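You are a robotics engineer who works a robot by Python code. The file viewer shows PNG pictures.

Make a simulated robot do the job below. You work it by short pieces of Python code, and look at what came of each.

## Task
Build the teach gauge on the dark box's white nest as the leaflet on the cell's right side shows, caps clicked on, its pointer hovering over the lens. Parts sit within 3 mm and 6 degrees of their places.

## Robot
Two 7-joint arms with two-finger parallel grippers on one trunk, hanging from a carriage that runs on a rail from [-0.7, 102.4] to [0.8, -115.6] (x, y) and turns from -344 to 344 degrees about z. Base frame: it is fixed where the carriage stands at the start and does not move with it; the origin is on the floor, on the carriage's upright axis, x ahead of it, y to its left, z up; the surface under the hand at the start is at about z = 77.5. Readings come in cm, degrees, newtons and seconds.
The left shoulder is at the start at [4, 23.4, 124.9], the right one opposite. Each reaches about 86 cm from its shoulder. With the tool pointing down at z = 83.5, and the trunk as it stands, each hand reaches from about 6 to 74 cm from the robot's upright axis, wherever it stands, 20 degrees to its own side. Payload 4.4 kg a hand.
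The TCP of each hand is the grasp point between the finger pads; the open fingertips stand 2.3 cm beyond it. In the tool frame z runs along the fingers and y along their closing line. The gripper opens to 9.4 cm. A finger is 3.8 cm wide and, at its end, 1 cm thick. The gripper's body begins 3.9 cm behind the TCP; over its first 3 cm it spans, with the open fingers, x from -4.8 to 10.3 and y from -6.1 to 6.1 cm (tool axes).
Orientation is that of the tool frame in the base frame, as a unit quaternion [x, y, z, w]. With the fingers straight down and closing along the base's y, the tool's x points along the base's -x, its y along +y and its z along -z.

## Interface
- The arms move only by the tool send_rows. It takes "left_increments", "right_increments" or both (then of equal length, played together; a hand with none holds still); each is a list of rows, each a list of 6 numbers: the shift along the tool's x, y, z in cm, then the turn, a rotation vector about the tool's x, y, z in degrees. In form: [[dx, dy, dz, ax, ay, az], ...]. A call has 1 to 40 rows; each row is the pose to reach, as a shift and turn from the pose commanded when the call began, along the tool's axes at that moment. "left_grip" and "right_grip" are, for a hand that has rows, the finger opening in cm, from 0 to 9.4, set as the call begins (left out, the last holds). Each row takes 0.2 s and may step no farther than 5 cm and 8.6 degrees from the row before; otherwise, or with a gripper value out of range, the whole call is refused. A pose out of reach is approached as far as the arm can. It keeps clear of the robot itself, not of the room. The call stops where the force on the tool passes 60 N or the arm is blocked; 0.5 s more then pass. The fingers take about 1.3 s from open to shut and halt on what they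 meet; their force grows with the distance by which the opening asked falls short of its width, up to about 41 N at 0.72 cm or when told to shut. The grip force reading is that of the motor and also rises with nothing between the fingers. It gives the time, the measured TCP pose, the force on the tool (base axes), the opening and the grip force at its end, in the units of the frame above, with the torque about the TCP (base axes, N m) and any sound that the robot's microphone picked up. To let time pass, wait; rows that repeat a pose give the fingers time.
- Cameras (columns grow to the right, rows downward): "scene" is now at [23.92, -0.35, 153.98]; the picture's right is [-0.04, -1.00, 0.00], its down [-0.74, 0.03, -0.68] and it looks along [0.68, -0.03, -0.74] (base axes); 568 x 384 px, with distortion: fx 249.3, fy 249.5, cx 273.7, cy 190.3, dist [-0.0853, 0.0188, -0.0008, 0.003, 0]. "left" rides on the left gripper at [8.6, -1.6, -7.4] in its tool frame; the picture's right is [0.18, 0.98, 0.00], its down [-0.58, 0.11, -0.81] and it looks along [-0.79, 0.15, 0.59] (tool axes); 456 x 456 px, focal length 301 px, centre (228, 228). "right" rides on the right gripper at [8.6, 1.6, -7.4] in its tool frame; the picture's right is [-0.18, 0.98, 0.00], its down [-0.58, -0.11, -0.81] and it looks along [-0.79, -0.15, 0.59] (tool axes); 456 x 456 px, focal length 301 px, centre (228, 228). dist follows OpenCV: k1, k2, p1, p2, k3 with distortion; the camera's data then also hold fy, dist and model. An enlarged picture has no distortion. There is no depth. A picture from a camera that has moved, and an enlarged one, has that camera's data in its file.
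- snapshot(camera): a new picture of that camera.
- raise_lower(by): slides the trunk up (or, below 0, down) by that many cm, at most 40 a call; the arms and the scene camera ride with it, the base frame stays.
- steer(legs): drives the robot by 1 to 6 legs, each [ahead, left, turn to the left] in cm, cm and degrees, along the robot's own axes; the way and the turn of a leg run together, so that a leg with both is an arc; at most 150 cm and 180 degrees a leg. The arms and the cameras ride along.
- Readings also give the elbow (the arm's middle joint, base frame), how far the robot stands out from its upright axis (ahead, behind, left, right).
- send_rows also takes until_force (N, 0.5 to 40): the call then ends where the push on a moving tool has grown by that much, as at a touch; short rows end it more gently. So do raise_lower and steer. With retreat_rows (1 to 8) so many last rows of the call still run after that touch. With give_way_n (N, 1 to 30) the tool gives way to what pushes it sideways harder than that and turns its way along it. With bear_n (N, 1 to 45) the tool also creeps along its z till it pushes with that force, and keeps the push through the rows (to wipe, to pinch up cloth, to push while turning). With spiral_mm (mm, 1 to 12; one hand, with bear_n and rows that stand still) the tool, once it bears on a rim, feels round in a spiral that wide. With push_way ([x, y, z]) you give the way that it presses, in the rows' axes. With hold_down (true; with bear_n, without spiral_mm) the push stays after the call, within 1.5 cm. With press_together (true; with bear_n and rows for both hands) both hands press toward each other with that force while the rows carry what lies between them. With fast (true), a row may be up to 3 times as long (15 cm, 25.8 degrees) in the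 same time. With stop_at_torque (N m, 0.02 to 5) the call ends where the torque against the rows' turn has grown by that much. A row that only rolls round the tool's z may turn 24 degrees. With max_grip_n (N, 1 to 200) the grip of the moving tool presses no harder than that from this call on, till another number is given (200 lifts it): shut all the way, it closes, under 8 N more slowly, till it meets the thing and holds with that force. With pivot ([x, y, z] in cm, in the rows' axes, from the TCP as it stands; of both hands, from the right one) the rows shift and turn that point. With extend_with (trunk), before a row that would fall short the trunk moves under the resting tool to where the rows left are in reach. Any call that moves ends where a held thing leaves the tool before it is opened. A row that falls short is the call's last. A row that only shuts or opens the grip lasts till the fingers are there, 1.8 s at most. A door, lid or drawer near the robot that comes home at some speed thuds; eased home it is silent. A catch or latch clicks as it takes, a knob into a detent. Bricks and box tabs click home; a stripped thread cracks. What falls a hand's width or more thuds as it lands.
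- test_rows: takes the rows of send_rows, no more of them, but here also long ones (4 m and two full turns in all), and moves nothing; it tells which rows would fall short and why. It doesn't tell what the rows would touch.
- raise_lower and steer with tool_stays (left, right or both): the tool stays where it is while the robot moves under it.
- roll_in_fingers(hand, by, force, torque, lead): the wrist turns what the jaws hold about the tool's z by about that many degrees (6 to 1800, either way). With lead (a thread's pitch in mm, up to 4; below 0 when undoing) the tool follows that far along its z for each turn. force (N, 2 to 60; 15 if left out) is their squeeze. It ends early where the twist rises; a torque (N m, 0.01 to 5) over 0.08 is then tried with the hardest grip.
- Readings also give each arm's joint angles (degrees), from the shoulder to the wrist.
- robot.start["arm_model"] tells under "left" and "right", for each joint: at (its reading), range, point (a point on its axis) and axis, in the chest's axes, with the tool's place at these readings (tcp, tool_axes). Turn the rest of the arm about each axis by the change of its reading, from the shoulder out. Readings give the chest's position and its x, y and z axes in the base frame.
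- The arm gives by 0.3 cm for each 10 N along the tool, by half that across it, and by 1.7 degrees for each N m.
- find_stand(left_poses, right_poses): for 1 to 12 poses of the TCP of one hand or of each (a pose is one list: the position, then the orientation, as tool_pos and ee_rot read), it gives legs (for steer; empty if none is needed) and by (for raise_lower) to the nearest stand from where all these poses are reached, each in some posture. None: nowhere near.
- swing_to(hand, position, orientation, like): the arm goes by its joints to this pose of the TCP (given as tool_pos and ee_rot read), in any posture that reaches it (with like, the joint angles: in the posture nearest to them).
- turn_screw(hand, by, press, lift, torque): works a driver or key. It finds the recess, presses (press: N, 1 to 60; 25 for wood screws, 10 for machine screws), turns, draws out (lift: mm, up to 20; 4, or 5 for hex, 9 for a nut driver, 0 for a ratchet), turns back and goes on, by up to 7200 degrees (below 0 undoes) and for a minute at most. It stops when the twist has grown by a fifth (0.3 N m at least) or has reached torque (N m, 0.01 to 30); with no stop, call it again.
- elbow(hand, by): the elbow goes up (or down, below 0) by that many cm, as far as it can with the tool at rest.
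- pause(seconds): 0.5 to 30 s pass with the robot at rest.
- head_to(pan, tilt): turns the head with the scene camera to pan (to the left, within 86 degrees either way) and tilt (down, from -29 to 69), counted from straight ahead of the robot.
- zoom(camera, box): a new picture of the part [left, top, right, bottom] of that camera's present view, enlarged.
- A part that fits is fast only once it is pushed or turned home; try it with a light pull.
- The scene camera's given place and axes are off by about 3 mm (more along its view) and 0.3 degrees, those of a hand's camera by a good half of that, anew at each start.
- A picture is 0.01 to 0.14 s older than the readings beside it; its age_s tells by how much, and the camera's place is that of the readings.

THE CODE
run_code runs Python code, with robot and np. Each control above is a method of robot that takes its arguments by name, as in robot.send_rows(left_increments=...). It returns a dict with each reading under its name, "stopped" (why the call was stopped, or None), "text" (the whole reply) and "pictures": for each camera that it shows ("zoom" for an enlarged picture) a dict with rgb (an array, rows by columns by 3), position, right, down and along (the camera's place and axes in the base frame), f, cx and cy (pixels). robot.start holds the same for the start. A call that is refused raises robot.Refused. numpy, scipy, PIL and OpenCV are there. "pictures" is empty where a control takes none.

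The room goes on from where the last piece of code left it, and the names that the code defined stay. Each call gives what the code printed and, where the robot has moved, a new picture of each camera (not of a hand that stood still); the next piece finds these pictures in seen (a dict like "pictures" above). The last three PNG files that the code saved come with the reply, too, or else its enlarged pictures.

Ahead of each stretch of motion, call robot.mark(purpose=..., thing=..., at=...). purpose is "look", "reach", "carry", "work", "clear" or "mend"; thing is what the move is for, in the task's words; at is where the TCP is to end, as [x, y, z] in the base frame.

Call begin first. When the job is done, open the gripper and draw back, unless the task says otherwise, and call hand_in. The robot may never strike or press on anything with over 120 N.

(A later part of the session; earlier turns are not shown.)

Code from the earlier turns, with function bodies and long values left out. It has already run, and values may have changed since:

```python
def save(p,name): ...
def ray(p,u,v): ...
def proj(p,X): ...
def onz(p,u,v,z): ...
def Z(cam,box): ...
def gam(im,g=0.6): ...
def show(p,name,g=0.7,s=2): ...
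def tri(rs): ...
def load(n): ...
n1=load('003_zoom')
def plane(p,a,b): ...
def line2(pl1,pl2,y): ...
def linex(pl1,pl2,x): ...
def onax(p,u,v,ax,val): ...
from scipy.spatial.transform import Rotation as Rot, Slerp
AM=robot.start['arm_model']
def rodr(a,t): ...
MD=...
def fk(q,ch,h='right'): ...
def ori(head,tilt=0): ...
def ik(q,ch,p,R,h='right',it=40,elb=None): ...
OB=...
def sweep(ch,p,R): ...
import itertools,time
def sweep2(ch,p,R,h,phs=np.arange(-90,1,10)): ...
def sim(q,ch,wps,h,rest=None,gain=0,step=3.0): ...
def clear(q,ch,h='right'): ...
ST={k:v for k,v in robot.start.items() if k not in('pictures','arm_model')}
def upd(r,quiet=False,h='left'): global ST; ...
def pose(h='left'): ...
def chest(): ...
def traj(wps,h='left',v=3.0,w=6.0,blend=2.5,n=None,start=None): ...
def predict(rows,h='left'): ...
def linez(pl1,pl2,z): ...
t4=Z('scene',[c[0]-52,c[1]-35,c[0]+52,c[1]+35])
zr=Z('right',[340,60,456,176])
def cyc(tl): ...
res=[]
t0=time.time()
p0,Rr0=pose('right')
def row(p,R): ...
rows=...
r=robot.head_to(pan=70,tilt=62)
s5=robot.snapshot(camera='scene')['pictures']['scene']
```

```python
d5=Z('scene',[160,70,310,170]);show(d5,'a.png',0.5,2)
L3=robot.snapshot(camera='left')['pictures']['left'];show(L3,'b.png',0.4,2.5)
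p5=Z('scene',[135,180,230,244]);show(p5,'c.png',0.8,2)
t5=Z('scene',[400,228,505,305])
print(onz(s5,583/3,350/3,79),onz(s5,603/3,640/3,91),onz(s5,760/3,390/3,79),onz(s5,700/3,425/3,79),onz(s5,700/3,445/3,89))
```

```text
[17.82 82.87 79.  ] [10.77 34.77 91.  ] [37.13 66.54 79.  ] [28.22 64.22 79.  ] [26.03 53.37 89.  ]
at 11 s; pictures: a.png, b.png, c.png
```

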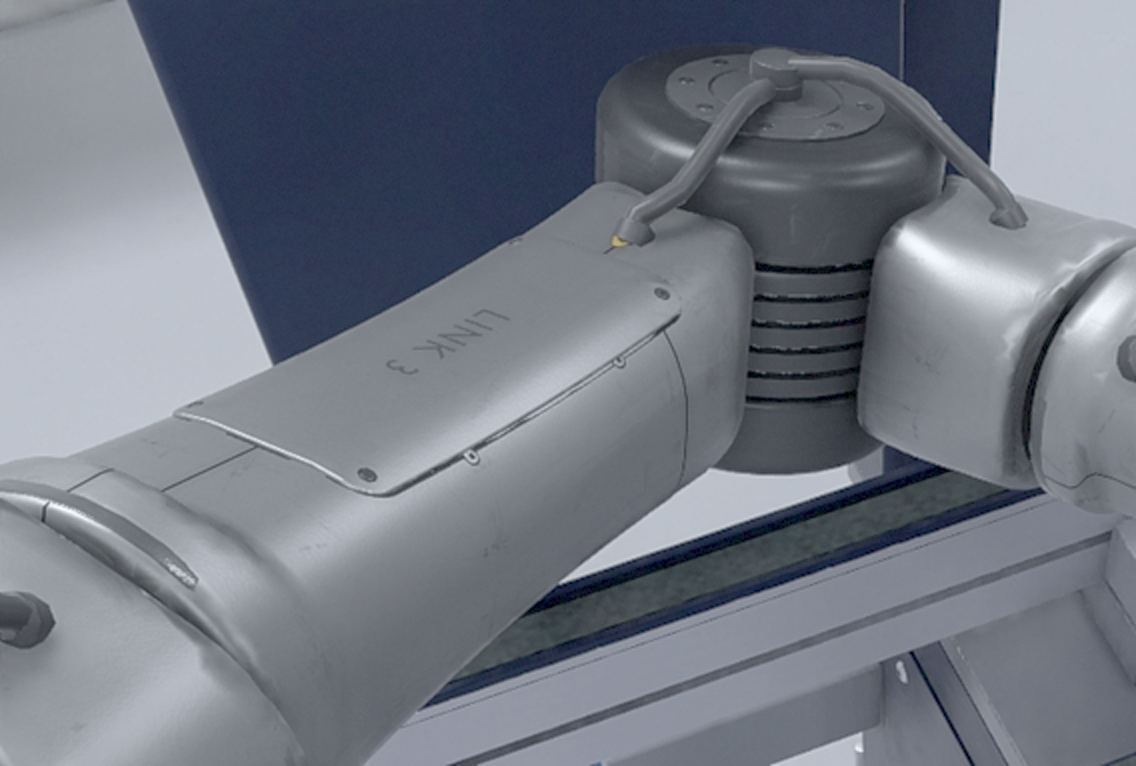

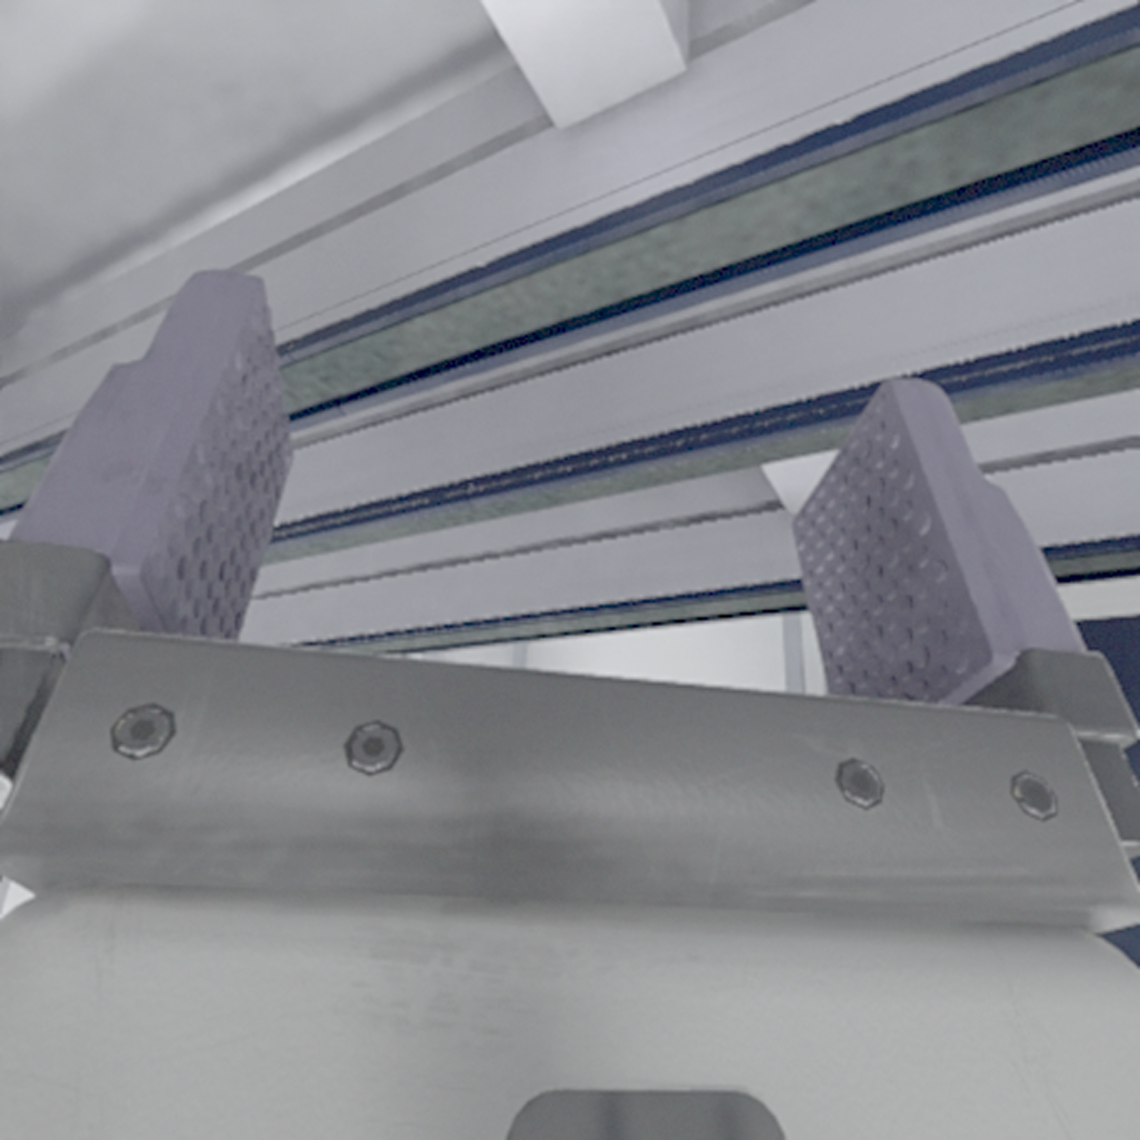

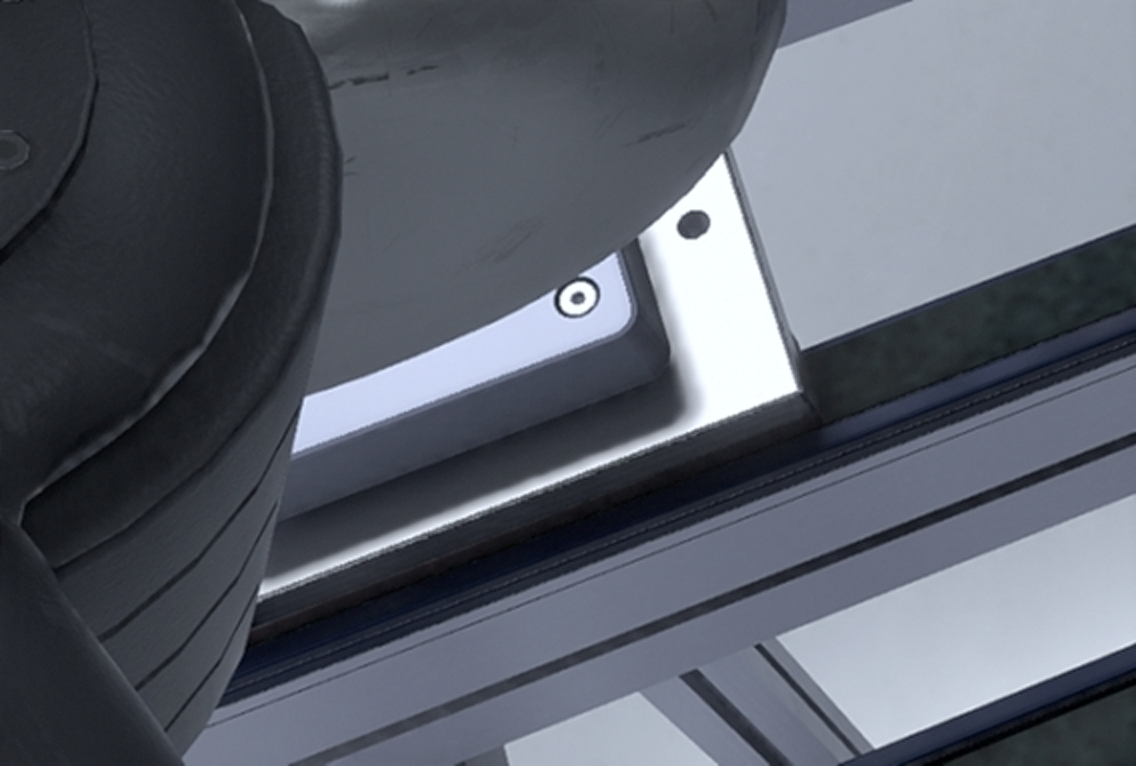

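```python
print('door bottom',onax(L3,1110/2.5,620/2.5,0,44),onz(L3,1110/2.5,620/2.5,85))
def clear(q,ch,h='right'):
    x,R,P,A=fk(q,ch,h);s=np.linspace(0,1,14)[:,None];Q=[];rr=[]
    cam=x+R@[9.7,1.8 if h=='right' else -1.8,-8.2]
    for a,b,r in [(P[1],P[3],4.8),(P[3]-2*A[3],P[3]+2*A[3],5.0),(P[3],P[4],4.3),(P[4],P[5],4.0),(P[5]-1.5*A[5],P[5]+1.5*A[5],4.4),(cam,cam,2.6),(x+R@[0,-4,-6.5],x+R@[0,4,-6.5],3.3)]:
        Q.append(a+s*(b-a));rr+=[r]*14
    Q=np.vstack(Q);rr=np.array(rr)
    return {k:round(float((np.linalg.norm(np.maximum(np.maximum(np.array(lo)-Q,Q-hi),0),axis=1)-rr).min()),1) for k,(lo,hi) in OB.items()}
def trunk(q,c0,c1,h='right'):
    x,R,_,_=fk(q,c0,h);w=('',99)
    for s in np.linspace(0,1,20):
        ch=np.array(c0)+s*(np.array(c1)-c0);q,e=ik(q,ch,x,R,h);c=clear(q,ch,h);k=min(c,key=c.get)
        if c[k]<w[1]:w=(k,c[k])
    print('  trunk',w,fk(q,ch,h)[2][3].round(0),q.round(0));return q
def cyc(tl):
    w=[]
    for nm,p,hd,t,d,dh in [('post1',[77,-9,85],-25,tl,[79.5,-22,107],-37),('post2',[80,-4,85],-25,tl,[76.2,-22,107],15),('bridge',[67.5,-3,83],55,tl,[78,-22,110],0),('cap1',[65.5,2,83],60,20,[79.5,-22,110],0),('cap2',[61,-1.5,83],20,tl,[76.2,-22,110],0),('bush',[70.5,-8.5,83],-30,tl,[82.8,-22,110],-15),('ptr',[75,-2.5,85],-10,20,[82.8,-22,113.5],-10)]:
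        w+=[('-',[max(p[0],68),-8,105],ori(hd/2,t)),(nm,p,ori(hd,t)),('-',[max(p[0],68),-8,105],ori(hd/2,t)),('nest',d,ori(dh,t))]
    return w[1:]
for stg,t_ in [([62,-7,103],0),([62,-7,103],15)]:
  for fin in ([0,23,114,46],):
    c0=chest();q,out=sim(np.array(ST['right_joint angles']),c0,[('a',[50,-13,99],ori(0,15)),('stage',stg,ori(0,t_))],'right');print(out)
    c1=[0,c0[1],fin[2],c0[3]];q=trunk(q,c0,c1)
    if t_==15: q,e=ik(q,c1,np.array(stg,float),ori(0,t_),'right',elb=np.array([38,-35,114]));print(q.round(0))
    q=trunk(q,c1,fin)
    q,out=sim(q,fin,cyc(15),'right')
    for o in out:
        if o[0]!='-' or o[1][1]<2:print('  ',*o)
```

```text
door bottom [ 44.    25.47 100.22] [36.85 76.62 85.  ]
[('a', ('bar', 6.2), np.float64(0.0), array([ 30., -40., 104.]), array([  51.,   24.,  -57.,  109.,   45., -105.,   60.])), ('stage', ('bar', 4.3), np.float64(0.0), array([ 38., -28., 113.]), array([  68.,    6.,  -59.,   65.,   57., -105.,   46.]))]
  trunk ('bar', 5.7) [ 40. -30. 111.] [  84.    9.  -70.   66.   77. -105.   51.]
  trunk ('bar', 1.8) [ 34. -25. 119.] [ 73. 118. -73. 109.  98. -89.  38.]
   post1 ('bar', 2.8) 0.0 [ 45. -18. 114.] [ 69.  97. -96.  80.  84. -56.  59.]
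   nest ('bar', 2.7) 0.0 [ 44. -19. 116.] [ 79. 100. -66.  59.  75. -91.  40.]
   post2 ('conv', 0.4) 0.0 [ 48. -14. 113.] [ 66.  90. -90.  75.  82. -59.  61.]
   nest ('bar', 2.9) 0.0 [ 40. -22. 116.] [ 82. 108. -71.  65.  90. -87. -11.]
   bridge ('box', 4.1) 0.0 [ 41. -22. 114.] [  82.  107. -111.   98.   94.  -48.  -20.]
   nest ('bar', 2.1) 0.0 [ 42. -20. 116.] [ 80. 103. -62.  60.  82. -92.   2.]
   cap1 ('conv', 0.1) 0.0 [ 41. -22. 114.] [  85.  106. -113.  105.   90.  -43.  -18.]
   - ('conv', 1.2) 0.0 [ 34. -25. 115.] [ 87. 118. -79. 103.  93. -78.   2.]
   nest ('bar', 2.5) 0.0 [ 43. -20. 116.] [ 82. 103. -64.  60.  81. -87.   2.]
   cap2 ('conv', 0.5) 0.0 [ 37. -23. 115.] [  80.  112. -111.  117.   68.  -49.   39.]
   - ('conv', 1.7) 0.0 [ 35. -24. 116.] [ 83. 116. -76. 104.  89. -83.  24.]
   nest ('bar', 1.7) 0.0 [ 41. -21. 117.] [ 81. 107. -64.  66.  84. -92.   5.]
   - ('bar', 1.8) 0.0 [ 38. -23. 117.] [ 81. 111. -74. 100.  83. -87.  50.]
   bush ('bar', 4.0) 0.0 [ 42. -20. 115.] [  74.  104. -105.   95.   75.  -55.   75.]
   nest ('bar', 2.8) 0.0 [ 48. -15. 116.] [ 84.  90. -53.  42.  64. -95.   8.]
   ptr ('conv', 0.5) 0.0 [ 45. -18. 115.] [ 68.  98. -94.  93.  73. -52.  61.]
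   nest ('bar', 2.3) 0.0 [ 48. -15. 116.] [ 80.  91. -44.  46.  61. -96.   4.]
[('a', ('bar', 6.2), np.float64(0.0), array([ 30., -40., 104.]), array([  51.,   24.,  -57.,  109.,   45., -105.,   60.])), ('stage', ('bar', 4.1), np.float64(0.0), array([ 37., -30., 110.]), array([ 64.,   9., -58.,  78.,  45., -99.,  50.]))]
  trunk ('bar', 4.5) [ 39. -31. 107.] [  76.   10.  -60.   79.   57. -105.   53.]
[ 90.  15. -82.  79.  75. -90.  60.]
  trunk ('bar', 3.6) [ 31. -26. 116.] [ 86. 123. -80. 117.  85. -83.  41.]
   post1 ('box', 3.5) 0.0 [ 45. -18. 113.] [  83.   98. -107.   80.   82.  -58.   59.]
   nest ('bar', 4.1) 0.0 [ 44. -19. 115.] [ 94.  99. -75.  59.  70. -94.  39.]
   post2 ('conv', 0.4) 0.0 [ 48. -15. 113.] [  79.   90. -102.   75.   82.  -59.   61.]
   nest ('bar', 4.4) 0.0 [ 41. -22. 114.] [ 96. 107. -76.  65.  83. -92. -12.]
   bridge ('box', 3.8) 0.0 [ 39. -22. 111.] [  97.  109. -119.   98.   90.  -53.  -20.]
   nest ('bar', 3.8) 0.0 [ 43. -20. 115.] [ 95. 102. -70.  60.  75. -96.   1.]
   cap1 ('conv', 0.1) 0.0 [ 40. -22. 111.] [  98.  108. -122.  105.   87.  -48.  -18.]
   - ('conv', 1.2) 0.0 [ 35. -25. 112.] [ 99. 117. -84. 103.  88. -85.   2.]
   nest ('bar', 4.1) 0.0 [ 43. -20. 114.] [ 97. 102. -72.  60.  75. -91.   1.]
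   cap2 ('conv', 0.5) 0.0 [ 36. -24. 111.] [  94.  115. -120.  117.   67.  -56.   35.]
   - ('conv', 1.7) 0.0 [ 36. -24. 113.] [ 96. 115. -82. 104.  84. -90.  24.]
   nest ('bar', 3.4) 0.0 [ 41. -21. 114.] [ 95. 105. -70.  66.  77. -96.   4.]
   bush ('box', 3.6) 0.0 [ 41. -21. 113.] [  89.  105. -115.   95.   72.  -59.   74.]
   nest ('bar', 3.3) 0.0 [ 48. -15. 116.] [ 97.  90. -66.  42.  64. -95.   8.]
   ptr ('conv', 0.5) 0.0 [ 45. -18. 113.] [  82.   98. -106.   93.   71.  -54.   60.]
   nest ('bar', 3.2) 0.0 [ 48. -15. 116.] [ 97.  91. -59.  46.  60. -96.   4.]
at 11 s; pictures: none, as the robot has not moved
```

```python
pl,Rl=pose('left')
rl=traj([([37,20,101],ori(51,15)),([34,17,113],ori(51,15))],'left',n=19,blend=2.5)
rr=traj([([50,-14,99],ori(0,15)),([63,-7,104],ori(0,2))],'right',n=19,blend=4)
predict(rl,'left');predict(rr,'right')
print(robot.test_rows(left_increments=rl,right_increments=rr)['text'])
q=np.array(ST['left_joint angles']);ch=chest()
for x in rl[::2]:
    q,e=ik(q,ch,pl+Rl@x[:3],Rl@Rot.from_rotvec(x[3:],degrees=True).as_matrix(),'left');print(fk(q,ch,'left')[2][[3,5]].round(0).tolist(),clear(q,ch,'left'))
c0=chest();q,out=sim(np.array(ST['right_joint angles']),c0,[('a',[50,-14,99],ori(0,15)),('stage',[63,-7,104],ori(0,2))],'right');print(out)
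c1=[0,c0[1],112.5,c0[3]];q=trunk(q,c0,c1);q=trunk(q,c1,[0,23,112.5,46])
```

```text
pred left [ 29.92  37.99 148.08] [ 138.1   31.2 -137.   134.   104.6  -65.   136.7] ('cable', -0.6) 5.84
pred right [ 38.16 -27.71 113.06] [  69.     5.2  -57.7   64.2   55.4 -104.2   44.8] ('bar', 3.9) 0.0
left hand would fall short: row 16, 17, 18, 19 (row 16: joint 4 at its end (1 is at the shoulder); short by 1.7 cm and 0.0 degrees; the last pose is in reach with the trunk moved by -5.0 cm; with extend_with the robot looks for a place from which the rows are in reach)
[[32.0, 44.0, 112.0], [48.0, 16.0, 116.0]] {'bar': 5.3, 'box': 30.1, 'conv': 12.8, 'deck': 24.8, 'rpost': 53.7, 'lpost': 8.0, 'cable': -0.6}
[[32.0, 45.0, 112.0], [46.0, 16.0, 116.0]] {'bar': 5.1, 'box': 31.2, 'conv': 12.9, 'deck': 24.9, 'rpost': 53.8, 'lpost': 8.3, 'cable': 0.1}
[[31.0, 47.0, 113.0], [43.0, 16.0, 116.0]] {'bar': 4.9, 'box': 33.3, 'conv': 13.2, 'deck': 25.3, 'rpost': 54.1, 'lpost': 8.7, 'cable': 3.0}
[[30.0, 48.0, 114.0], [40.0, 17.0, 116.0]] {'bar': 5.3, 'box': 35.7, 'conv': 13.4, 'deck': 25.6, 'rpost': 54.7, 'lpost': 9.2, 'cable': 5.4}
[[30.0, 48.0, 115.0], [37.0, 16.0, 117.0]] {'bar': 6.1, 'box': 37.1, 'conv': 13.9, 'deck': 26.1, 'rpost': 55.0, 'lpost': 9.3, 'cable': 5.9}
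[[31.0, 48.0, 117.0], [37.0, 16.0, 118.0]] {'bar': 4.8, 'box': 36.8, 'conv': 15.4, 'deck': 27.5, 'rpost': 54.2, 'lpost': 8.2, 'cable': 5.2}
[[34.0, 42.0, 138.0], [38.0, 14.0, 121.0]] {'bar': 2.4, 'box': 36.6, 'conv': 18.5, 'deck': 30.6, 'rpost': 53.1, 'lpost': 7.8, 'cable': 4.2}
[[32.0, 39.0, 144.0], [37.0, 13.0, 125.0]] {'bar': 1.2, 'box': 37.0, 'conv': 22.2, 'deck': 34.3, 'rpost': 52.1, 'lpost': 10.5, 'cable': 3.3}
[[31.0, 38.0, 147.0], [37.0, 12.0, 128.0]] {'bar': 1.7, 'box': 37.8, 'conv': 25.2, 'deck': 37.4, 'rpost': 51.3, 'lpost': 12.3, 'cable': 2.9}
[[30.0, 38.0, 148.0], [37.0, 12.0, 129.0]] {'bar': 1.9, 'box': 38.2, 'conv': 26.3, 'deck': 38.5, 'rpost': 51.1, 'lpost': 13.0, 'cable': 2.8}
[('a', ('bar', 6.2), np.float64(0.0), array([ 30., -40., 104.]), array([  50.,   26.,  -56.,  109.,   45., -105.,   59.])), ('stage', ('bar', 4.0), np.float64(0.0), array([ 38., -28., 113.]), array([  69.,    5.,  -58.,   64.,   55., -104.,   45.]))]
  trunk ('bar', 5.1) [ 40. -29. 112.] [  87.    8.  -70.   64.   77. -105.   50.]
  trunk ('bar', 3.0) [ 35. -24. 116.] [ 80. 117. -72. 108.  96. -95.  38.]
at 11 s; pictures: scene
```

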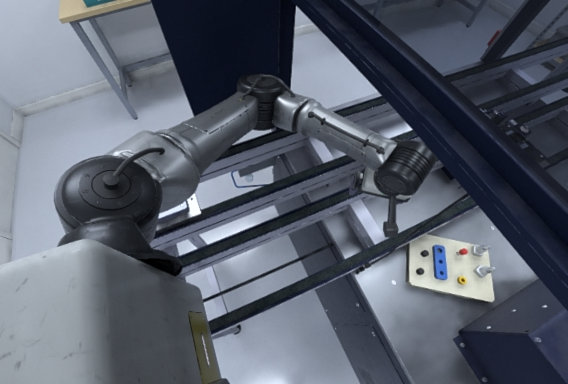

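```python
rl=traj([([41,17,100.5],ori(51,15)),([36,8,101],ori(51,15)),([34,-1,101],ori(51,15))],'left',n=19,blend=2.5)
print(robot.test_rows(left_increments=rl,right_increments=rr)['text'])
q=np.array(ST['left_joint angles']);ch=chest()
for x in rl[::2]:
    q,e=ik(q,ch,pl+Rl@x[:3],Rl@Rot.from_rotvec(x[3:],degrees=True).as_matrix(),'left');print(fk(q,ch,'left')[2][[3,5]].round(0).tolist(),q.round(0),clear(q,ch,'left'))
```

```text
every row is in reach
[[32.0, 44.0, 112.0], [48.0, 16.0, 116.0]] [  62.   44.  -69.  112.   58. -104.  115.] {'bar': 5.3, 'box': 30.1, 'conv': 12.8, 'deck': 24.8, 'rpost': 53.6, 'lpost': 8.0, 'cable': -0.7}
[[32.0, 45.0, 112.0], [46.0, 16.0, 116.0]] [  61.   45.  -70.  116.   59. -105.  118.] {'bar': 5.2, 'box': 30.8, 'conv': 12.9, 'deck': 24.9, 'rpost': 53.1, 'lpost': 8.1, 'cable': -0.2}
[[32.0, 45.0, 113.0], [43.0, 15.0, 116.0]] [  64.   47.  -74.  123.   61. -105.  125.] {'bar': 5.0, 'box': 32.3, 'conv': 13.1, 'deck': 25.2, 'rpost': 52.5, 'lpost': 8.0, 'cable': 3.1}
[[32.0, 45.0, 114.0], [39.0, 13.0, 116.0]] [  67.   46.  -80.  129.   62. -105.  133.] {'bar': 5.6, 'box': 33.3, 'conv': 13.3, 'deck': 25.5, 'rpost': 51.6, 'lpost': 7.5, 'cable': 2.2}
[[34.0, 43.0, 115.0], [37.0, 11.0, 116.0]] [  71.   42.  -85.  132.   64. -105.  141.] {'bar': 6.7, 'box': 32.3, 'conv': 13.6, 'deck': 25.8, 'rpost': 49.4, 'lpost': 6.9, 'cable': 1.2}
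[[37.0, 40.0, 116.0], [35.0, 7.0, 117.0]] [  74.   37.  -90.  133.   67. -105.  149.] {'bar': 5.3, 'box': 30.9, 'conv': 13.8, 'deck': 26.2, 'rpost': 46.5, 'lpost': 7.8, 'cable': 2.2}
[[39.0, 36.0, 117.0], [33.0, 4.0, 117.0]] [  76.   30.  -92.  132.   69. -105.  156.] {'bar': 3.6, 'box': 29.4, 'conv': 14.0, 'deck': 26.6, 'rpost': 43.5, 'lpost': 10.6, 'cable': 4.0}
[[41.0, 32.0, 117.0], [32.0, -0.0, 117.0]] [  77.   23.  -94.  129.   71. -105.  160.] {'bar': 2.6, 'box': 27.8, 'conv': 14.0, 'deck': 26.9, 'rpost': 40.3, 'lpost': 14.4, 'cable': 5.4}
[[41.0, 28.0, 117.0], [32.0, -3.0, 117.0]] [  78.   18.  -94.  126.   72. -105.  162.] {'bar': 2.4, 'box': 26.6, 'conv': 14.4, 'deck': 26.9, 'rpost': 37.8, 'lpost': 17.4, 'cable': 4.3}
[[41.0, 27.0, 117.0], [32.0, -4.0, 117.0]] [  77.   16.  -94.  125.   72. -105.  162.] {'bar': 2.4, 'box': 26.1, 'conv': 14.7, 'deck': 26.9, 'rpost': 36.9, 'lpost': 18.4, 'cable': 3.8}
at 11 s; pictures: scene
```

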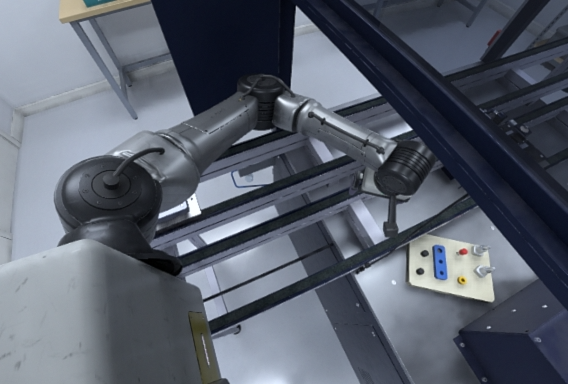

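```python
rl=traj([([40,18,99.5],ori(15,5)),([37,6,99.5],ori(0,0))],'left',n=19,blend=2.5)
tx=robot.test_rows(left_increments=rl,right_increments=rr)['text'];print(tx)
q=np.array(ST['left_joint angles']);ch=chest();mn=[]
for x in rl[::2]:
    q,e=ik(q,ch,pl+Rl@x[:3],Rl@Rot.from_rotvec(x[3:],degrees=True).as_matrix(),'left');c=clear(q,ch,'left');mn.append(min(c.values()));print(fk(q,ch,'left')[2][[3,5]].round(0).tolist(),q.round(0),c)
if tx.startswith('every') and min(mn[2:])>2.5:
    robot.mark(purpose='mend',thing='left hand away from the cable; right hand in over the tray',at=[63,-7,104])
    r=robot.send_rows(left_increments=rl,right_increments=rr);upd(r);upd(r,h='right')
```

```text
every row is in reach
[[32.0, 44.0, 112.0], [48.0, 16.0, 116.0]] [  62.   44.  -69.  112.   58. -104.  114.] {'bar': 5.3, 'box': 30.2, 'conv': 12.8, 'deck': 24.8, 'rpost': 53.7, 'lpost': 8.0, 'cable': -0.6}
[[32.0, 45.0, 112.0], [47.0, 16.0, 116.0]] [  61.   46.  -69.  114.   59. -103.  111.] {'bar': 5.3, 'box': 31.5, 'conv': 12.8, 'deck': 24.8, 'rpost': 54.1, 'lpost': 8.2, 'cable': 0.4}
[[31.0, 46.0, 112.0], [45.0, 17.0, 116.0]] [  60.   48.  -69.  119.   61. -101.  107.] {'bar': 5.3, 'box': 33.0, 'conv': 12.8, 'deck': 24.8, 'rpost': 55.0, 'lpost': 8.7, 'cable': 3.4}
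[[30.0, 47.0, 112.0], [43.0, 17.0, 116.0]] [  60.   49.  -70.  123.   63. -100.  102.] {'bar': 5.3, 'box': 33.7, 'conv': 12.7, 'deck': 24.7, 'rpost': 56.3, 'lpost': 9.3, 'cable': 3.9}
[[29.0, 48.0, 113.0], [41.0, 17.0, 116.0]] [ 59.  51. -70. 127.  65. -99.  97.] {'bar': 5.7, 'box': 34.7, 'conv': 12.7, 'deck': 24.7, 'rpost': 57.8, 'lpost': 9.9, 'cable': 3.8}
[[29.0, 48.0, 112.0], [39.0, 17.0, 116.0]] [ 59.  51. -71. 130.  66. -98.  93.] {'bar': 6.2, 'box': 35.0, 'conv': 12.7, 'deck': 24.9, 'rpost': 56.9, 'lpost': 9.9, 'cable': 3.8}
[[31.0, 46.0, 111.0], [38.0, 14.0, 116.0]] [  59.   47.  -72.  131.   67. -100.   92.] {'bar': 6.6, 'box': 33.4, 'conv': 12.7, 'deck': 25.1, 'rpost': 54.0, 'lpost': 8.8, 'cable': 3.0}
[[33.0, 42.0, 110.0], [38.0, 10.0, 116.0]] [  60.   40.  -73.  130.   68. -102.   92.] {'bar': 6.9, 'box': 31.2, 'conv': 12.7, 'deck': 25.3, 'rpost': 50.3, 'lpost': 8.3, 'cable': 2.2}
[[35.0, 39.0, 110.0], [37.0, 7.0, 116.0]] [  60.   35.  -75.  128.   69. -103.   92.] {'bar': 7.1, 'box': 29.7, 'conv': 12.7, 'deck': 25.6, 'rpost': 47.3, 'lpost': 9.2, 'cable': 1.9}
[[35.0, 38.0, 109.0], [37.0, 6.0, 116.0]] [  61.   33.  -75.  128.   69. -103.   92.] {'bar': 7.2, 'box': 29.2, 'conv': 12.6, 'deck': 25.6, 'rpost': 46.3, 'lpost': 9.8, 'cable': 2.1}
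at 11 s; pictures: scene
```

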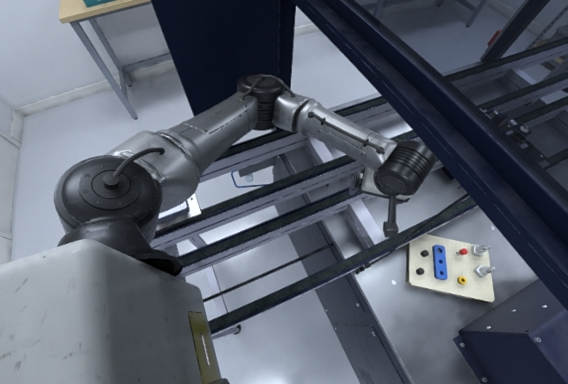

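```python
rl=traj([([39.5,18,99.5],ori(15,5)),([36,6,99.5],ori(0,0))],'left',n=19,blend=2.5)
tx=robot.test_rows(left_increments=rl,right_increments=rr)['text'];print(tx)
if tx.startswith('every'):
    robot.mark(purpose='mend',thing='left hand away from the cable; right hand in over the tray',at=[63,-7,104])
    r=robot.send_rows(left_increments=rl,right_increments=rr);upd(r);upd(r,h='right')
```

```text
every row is in reach
t=15.4 left p=[36.1   6.05 99.41] hd=-0.1 tilt=0.3 roll=0.0 F=[-0.3, -0.2, 0.0] M=[0.04, -0.02, 0.04] w=9.41 g=0.1 elb=[35.61, 38.17, 110.81] q=[63.0, 34.0, -78.6, 129.7, 69.6, -100.6, 94.8] stop=None
    ["left joints allow a turn about the tool's z of: [270.0, -80.0]", "right joints allow a turn about the tool's z of: [140.0, -220.0]", 'stops so far: 1']
t=15.4 right p=[ 63.19  -7.21 103.94] hd=-0.2 tilt=1.9 roll=0.2 F=[-0.2, -0.5, -0.8] M=[0.0, 0.01, 0.0] w=9.39 g=0.1 elb=[38.51, -27.8, 113.6] q=[70.2, 5.6, -60.4, 63.7, 58.1, -102.4, 45.6] stop=None
    ["left joints allow a turn about the tool's z of: [270.0, -80.0]", "right joints allow a turn about the tool's z of: [140.0, -220.0]", 'stops so far: 1']
at 15 s; pictures: scene, right, left
```

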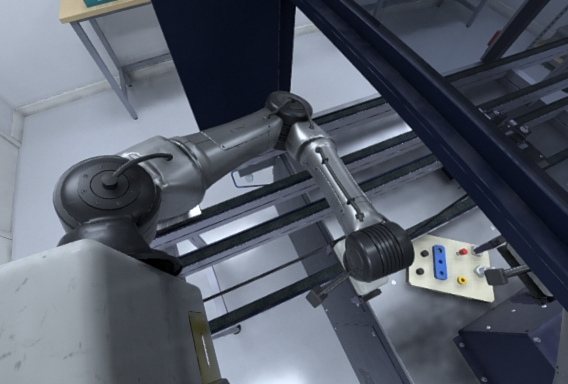

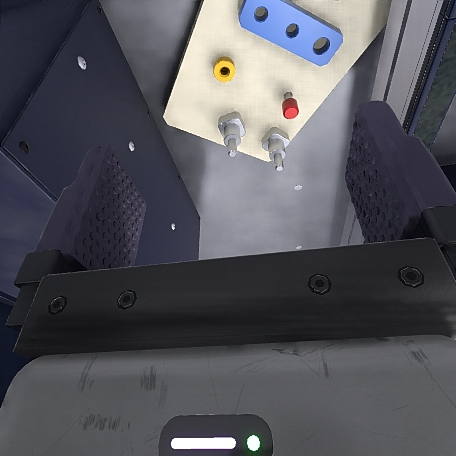

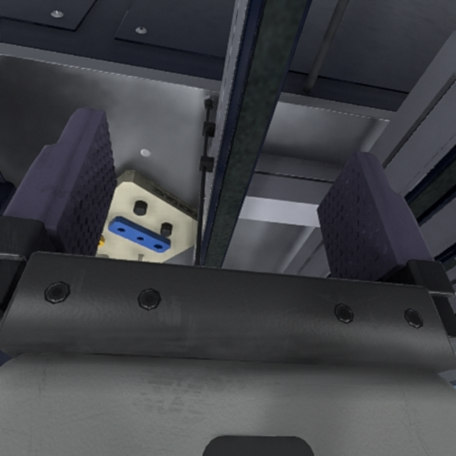

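```python
s6=seen['scene'];R3=seen['right'];L4=seen['left']
print('door corner',onz(s6,198,128,80),onz(s6,198,128,88))
def ZP(cam,X,half=38):
    p=robot.snapshot(camera=cam)['pictures'][cam];c=proj(p,X)[0];H,W=p['rgb'].shape[:2]
    hx,hy=(half,half) if cam!='scene' else (half*568/384,half)
    cx=np.clip(c[0],hx,W-hx);cy=np.clip(c[1],hy,H-hy)
    return Z(cam,[cx-hx,cy-hy,cx+hx,cy+hy])
A1=Z('right',[205,85,300,180]);show(A1,'a.png',1,2.5)
A2=Z('right',[205,0,345,140]);show(A2,'b.png',1,2.5)
A3=Z('left',[100,140,240,280]);show(A3,'c.png',.6,2.5)
p,R=pose('right');print(np.round(R.T@(R3['position']-p),3).tolist(),fk(ST['right_joint angles'],chest())[0])
```

```text
door corner [17.66 75.39 80.  ] [17.75 67.43 88.  ]
[8.589, 1.694, -7.419] [ 63.09  -6.76 103.84]
at 15 s; pictures: a.png, b.png, c.png
```

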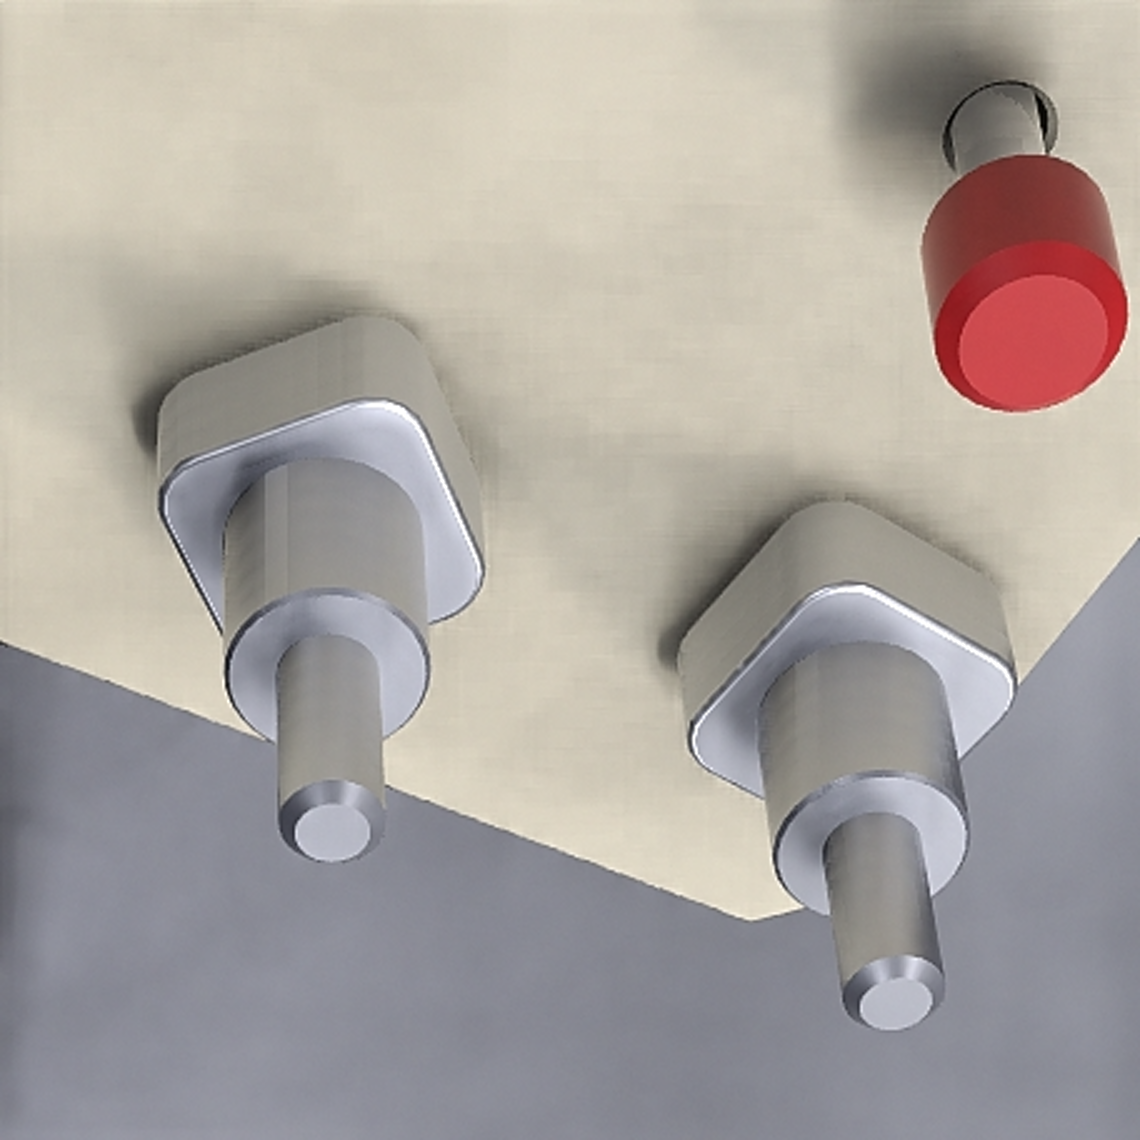

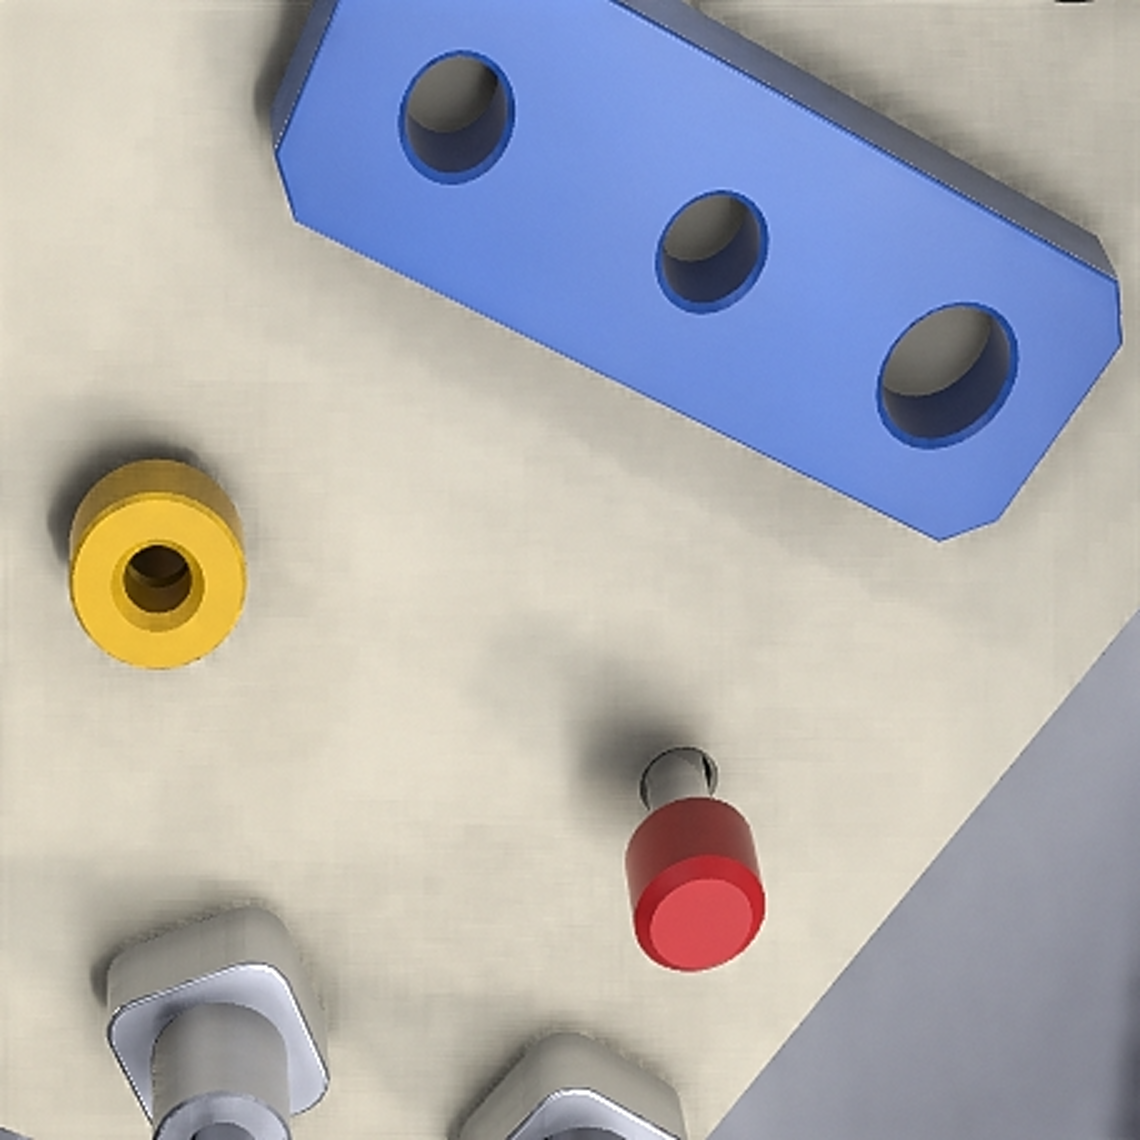

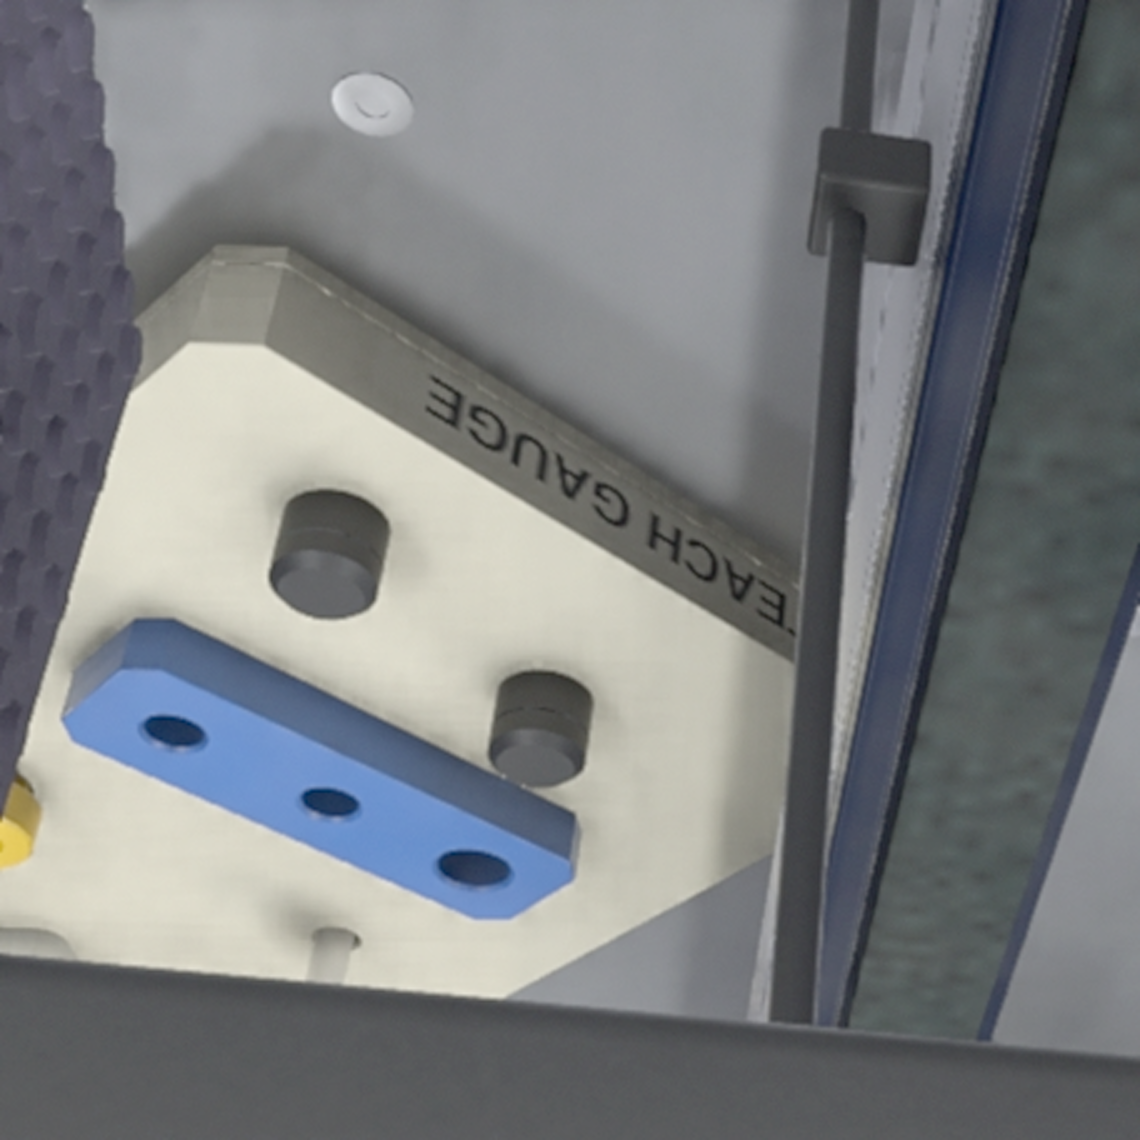

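```python
d6=Z('scene',[180,80,300,160]);show(d6,'a.png',0.5,2)
robot.mark(purpose='reach',thing='stand for tray and nest, under the window bar',at=[63,-7,104])
r=robot.raise_lower(by=-12.2,tool_stays='both');upd(r);upd(r,h='right');print(chest())
```

```text
t=17.8 left p=[36.15  6.04 99.48] hd=-0.0 tilt=0.3 roll=-0.1 F=[-0.3, -0.7, -0.3] M=[-0.01, -0.01, 0.02] w=9.41 g=0.1 elb=[38.92, 36.79, 105.56] q=[75.0, 31.6, -68.4, 131.8, 88.9, -108.5, 100.9] stop=None
    ['stops so far: 1']
t=17.8 right p=[ 63.18  -7.18 103.98] hd=-0.2 tilt=1.9 roll=0.2 F=[1.4, 0.5, 0.7] M=[0.01, -0.01, 0.02] w=9.39 g=0.1 elb=[40.02, -27.62, 108.52] q=[80.4, 4.4, -56.7, 63.0, 63.5, -111.8, 46.9] stop=None
    ['stops so far: 1']
[-0.05, -1.48, 112.96, -3.1]
at 18 s; pictures: scene, a.png
```

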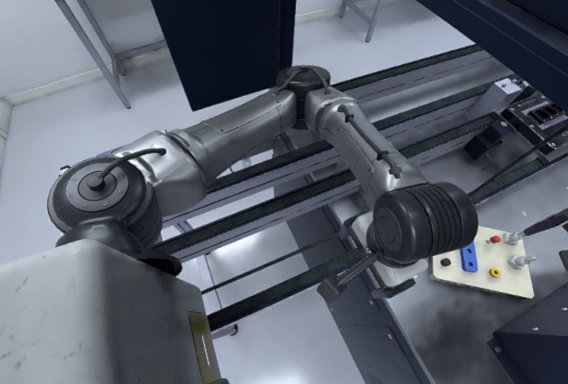

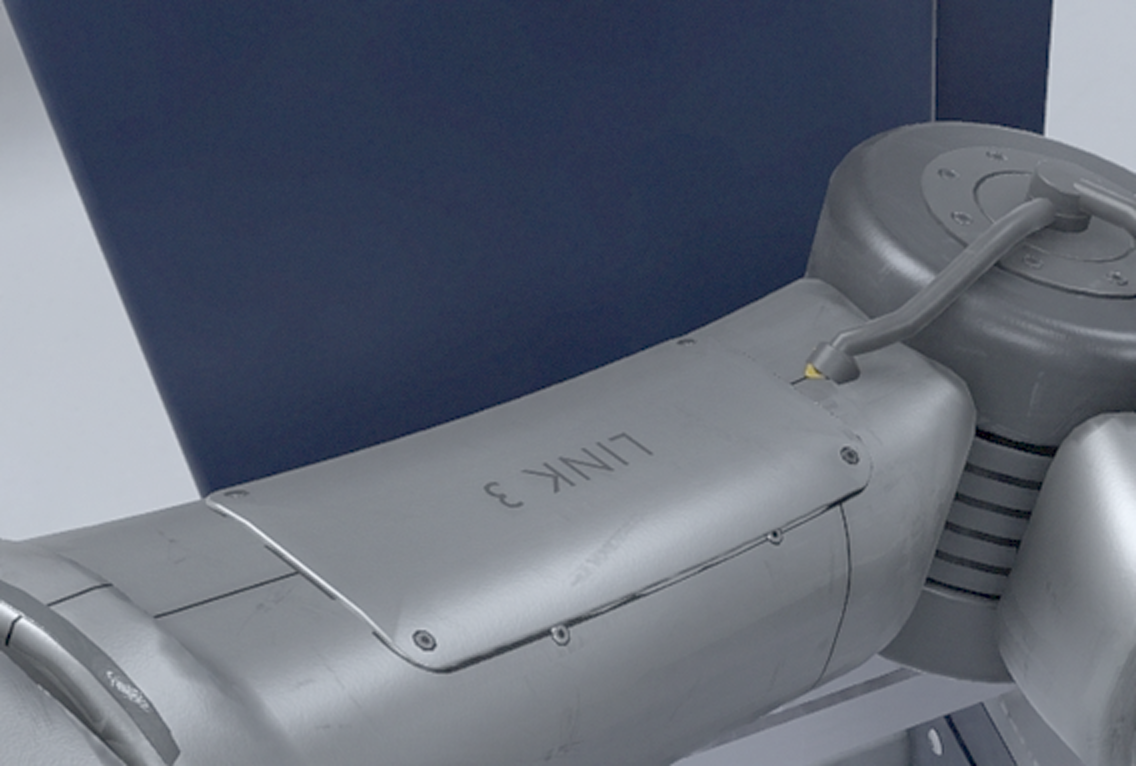

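```python
s7=seen['scene']
for z in (80,84,88,91,94):print(z,onz(s7,192,110,z),onz(s7,275,86,z),onz(L3,1110/2.5,620/2.5,z))
print('hinge',onax(d6,935/2,60/2,0,43.5),onax(d6,935/2,60/2,1,52),onax(d6,1050/2,60/2,0,44.6))
for fin in ([0,22,113,50],[0,23,113,46]):
    MD['right']['rg']=np.array(AM['right']['range'])+np.array([3,-3])
    q=trunk(np.array(ST['right_joint angles']),chest(),fin)
    MD['right']['rg']=np.array(AM['right']['range'])+np.array([10,-10])
    q,out=sim(q,fin,cyc(15),'right')
    for o in out:
        if o[0]!='-' or o[1][1]<2:print('  ',*o)
```

```text
80 [17.95 72.15 80.  ] [48.34 71.68 80.  ] [34.51 93.43 80.  ]
84 [17.99 67.59 84.  ] [46.36 67.15 84.  ] [36.38 79.99 84.  ]
88 [18.03 63.03 88.  ] [44.37 62.62 88.  ] [38.26 66.54 88.  ]
91 [18.05 59.61 91.  ] [42.89 59.22 91.  ] [39.67 56.46 91.  ]
94 [18.08 56.19 94.  ] [41.4  55.82 94.  ] [41.08 46.38 94.  ]
hinge [ 43.5   58.11 104.13] [ 40.7   52.   109.52] [ 44.6   52.65 107.8 ]
  trunk ('bar', -1.3) [ 34. -23. 123.] [ 62. 125. -68. 109. 103. -82.  36.]
   post1 ('bar', -0.2) 0.0 [ 46. -17. 116.] [ 59. 103. -90.  83.  87. -53.  60.]
   - ('bar', 0.4) 0.0 [ 43. -20. 119.] [ 64. 110. -63.  86.  88. -81.  41.]
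   nest ('bar', 0.1) 0.0 [ 44. -19. 119.] [ 62. 108. -61.  60.  86. -85.  42.]
   - ('bar', 0.2) 0.0 [ 45. -18. 118.] [ 63. 105. -60.  78.  87. -83.  38.]
   post2 ('conv', 0.4) 0.0 [ 49. -15. 114.] [ 55.  96. -82.  78.  85. -57.  62.]
   - ('bar', 1.2) 0.0 [ 45. -18. 117.] [ 64. 105. -61.  78.  86. -83.  38.]
   nest ('bar', 0.7) 0.0 [ 40. -22. 119.] [ 70. 115. -68.  66.  99. -82. -12.]
   - ('bar', 1.0) 0.0 [ 35. -24. 119.] [ 72. 123. -72. 103.  99. -76.   4.]
   bridge ('bar', 2.5) 0.0 [ 41. -21. 115.] [  76.  112. -106.  101.   96.  -46.  -20.]
   - ('bar', 1.4) 0.0 [ 35. -24. 119.] [ 73. 123. -72. 103.  99. -77.   4.]
   nest ('bar', -0.1) 0.0 [ 42. -20. 119.] [ 65. 112. -59.  61.  94. -86.   3.]
   - ('bar', 0.1) 0.0 [ 34. -25. 118.] [ 77. 125. -74. 104.  98. -73.   1.]
   cap1 ('conv', 0.1) 0.0 [ 41. -21. 114.] [  79.  111. -109.  108.   91.  -42.  -17.]
   - ('conv', 1.2) 0.0 [ 34. -25. 118.] [ 78. 125. -74. 104.  98. -73.   1.]
   nest ('bar', 0.7) 0.0 [ 42. -20. 118.] [ 69. 111. -60.  61.  91. -82.   3.]
   - ('bar', 0.6) 0.0 [ 35. -24. 119.] [ 73. 123. -71. 105.  94. -78.  24.]
   cap2 ('conv', 0.5) 0.0 [ 38. -23. 116.] [  73.  117. -107.  119.   69.  -46.   40.]
   - ('bar', 1.1) 0.0 [ 35. -24. 119.] [ 72. 123. -71. 105.  94. -77.  24.]
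   nest ('bar', -0.2) 0.0 [ 40. -22. 119.] [ 68. 115. -62.  67.  94. -86.   5.]
   - ('bar', -0.1) 0.0 [ 38. -23. 120.] [ 67. 119. -68. 101.  90. -80.  50.]
   bush ('bar', 1.6) 0.0 [ 43. -20. 116.] [ 65. 109. -99.  97.  77. -51.  76.]
   - ('bar', 0.7) 0.0 [ 38. -23. 120.] [ 68. 119. -68. 101.  89. -80.  50.]
   nest ('bar', 0.4) 0.0 [ 48. -16. 117.] [ 60.  99. -41.  45.  77. -92.  11.]
   - ('bar', 0.5) 0.0 [ 40. -22. 119.] [ 67. 115. -68.  94.  87. -75.  37.]
   ptr ('conv', 0.5) 0.0 [ 46. -18. 116.] [ 62. 104. -91.  95.  74. -50.  62.]
   - ('bar', 1.3) 0.0 [ 40. -22. 119.] [ 68. 115. -68.  94.  87. -75.  37.]
   nest ('bar', 0.4) 0.0 [ 47. -16. 118.] [ 59. 101. -37.  47.  76. -91.   7.]
  trunk ('bar', -0.6) [ 35. -24. 122.] [ 61. 120. -65. 108. 102. -83.  36.]
   post1 ('bar', 0.5) 0.0 [ 46. -18. 115.] [ 55.  98. -83.  81.  86. -55.  59.]
   - ('bar', 1.8) 0.0 [ 43. -20. 117.] [ 64. 104. -60.  84.  86. -84.  41.]
   nest ('bar', 1.6) 0.0 [ 44. -19. 117.] [ 63. 101. -54.  58.  80. -89.  41.]
   - ('bar', 1.9) 0.0 [ 45. -18. 116.] [ 63.  98. -56.  76.  83. -86.  37.]
   post2 ('conv', 0.4) 0.0 [ 48. -15. 112.] [ 53.  91. -75.  76.  82. -61.  61.]
   nest ('bar', 1.6) 0.0 [ 40. -22. 118.] [ 67. 109. -64.  64.  98. -83. -12.]
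   - ('bar', 1.2) 0.0 [ 35. -24. 119.] [ 70. 118. -69. 101.  99. -77.   4.]
   bridge ('bar', 2.5) 0.0 [ 41. -21. 115.] [  70.  106. -100.   99.   97.  -45.  -21.]
   - ('bar', 1.5) 0.0 [ 35. -24. 119.] [ 71. 118. -69. 101.  98. -77.   4.]
   nest ('bar', 0.6) 0.0 [ 42. -20. 118.] [ 64. 105. -53.  59.  89. -89.   2.]
   - ('bar', 0.6) 0.0 [ 34. -25. 118.] [ 74. 120. -71. 103.  98. -72.   1.]
   cap1 ('conv', 0.1) 0.0 [ 41. -21. 115.] [  72.  106. -103.  106.   93.  -41.  -18.]
   - ('conv', 1.2) 0.0 [ 34. -25. 118.] [ 75. 119. -72. 103.  98. -73.   1.]
   nest ('bar', 1.2) 0.0 [ 42. -20. 117.] [ 67. 104. -55.  59.  87. -84.   2.]
   - ('bar', 0.9) 0.0 [ 35. -24. 119.] [ 70. 118. -68. 103.  94. -78.  24.]
   cap2 ('conv', 0.5) 0.0 [ 38. -23. 117.] [  67.  112. -101.  117.   70.  -45.   41.]
   - ('bar', 1.3) 0.0 [ 35. -24. 119.] [ 70. 118. -68. 103.  94. -78.  24.]
   nest ('bar', 0.3) 0.0 [ 40. -21. 118.] [ 66. 109. -57.  65.  91. -88.   5.]
   - ('bar', 0.4) 0.0 [ 38. -23. 119.] [ 66. 113. -64.  99.  88. -82.  50.]
   bush ('bar', 2.3) 0.0 [ 43. -20. 116.] [ 60. 104. -93.  95.  78. -53.  76.]
   - ('bar', 1.4) 0.0 [ 38. -23. 119.] [ 67. 113. -65.  99.  88. -82.  50.]
   nest ('bar', 1.3) 0.0 [ 49. -14. 115.] [ 68.  89. -32.  41.  59. -98.   7.]
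   - ('bar', 0.8) 0.0 [ 40. -21. 120.] [ 60. 110. -61.  92.  88. -74.  37.]
   ptr ('conv', 0.5) 0.0 [ 45. -18. 115.] [ 53.  99. -80.  93.  75. -51.  61.]
   - ('bar', 1.1) 0.0 [ 40. -21. 119.] [ 60. 110. -61.  92.  88. -74.  37.]
   nest ('bar', 0.6) 0.0 [ 49. -14. 115.] [ 57.  89. -14.  44.  55. -98.   2.]
at 18 s; pictures: none, as the robot has not moved
```

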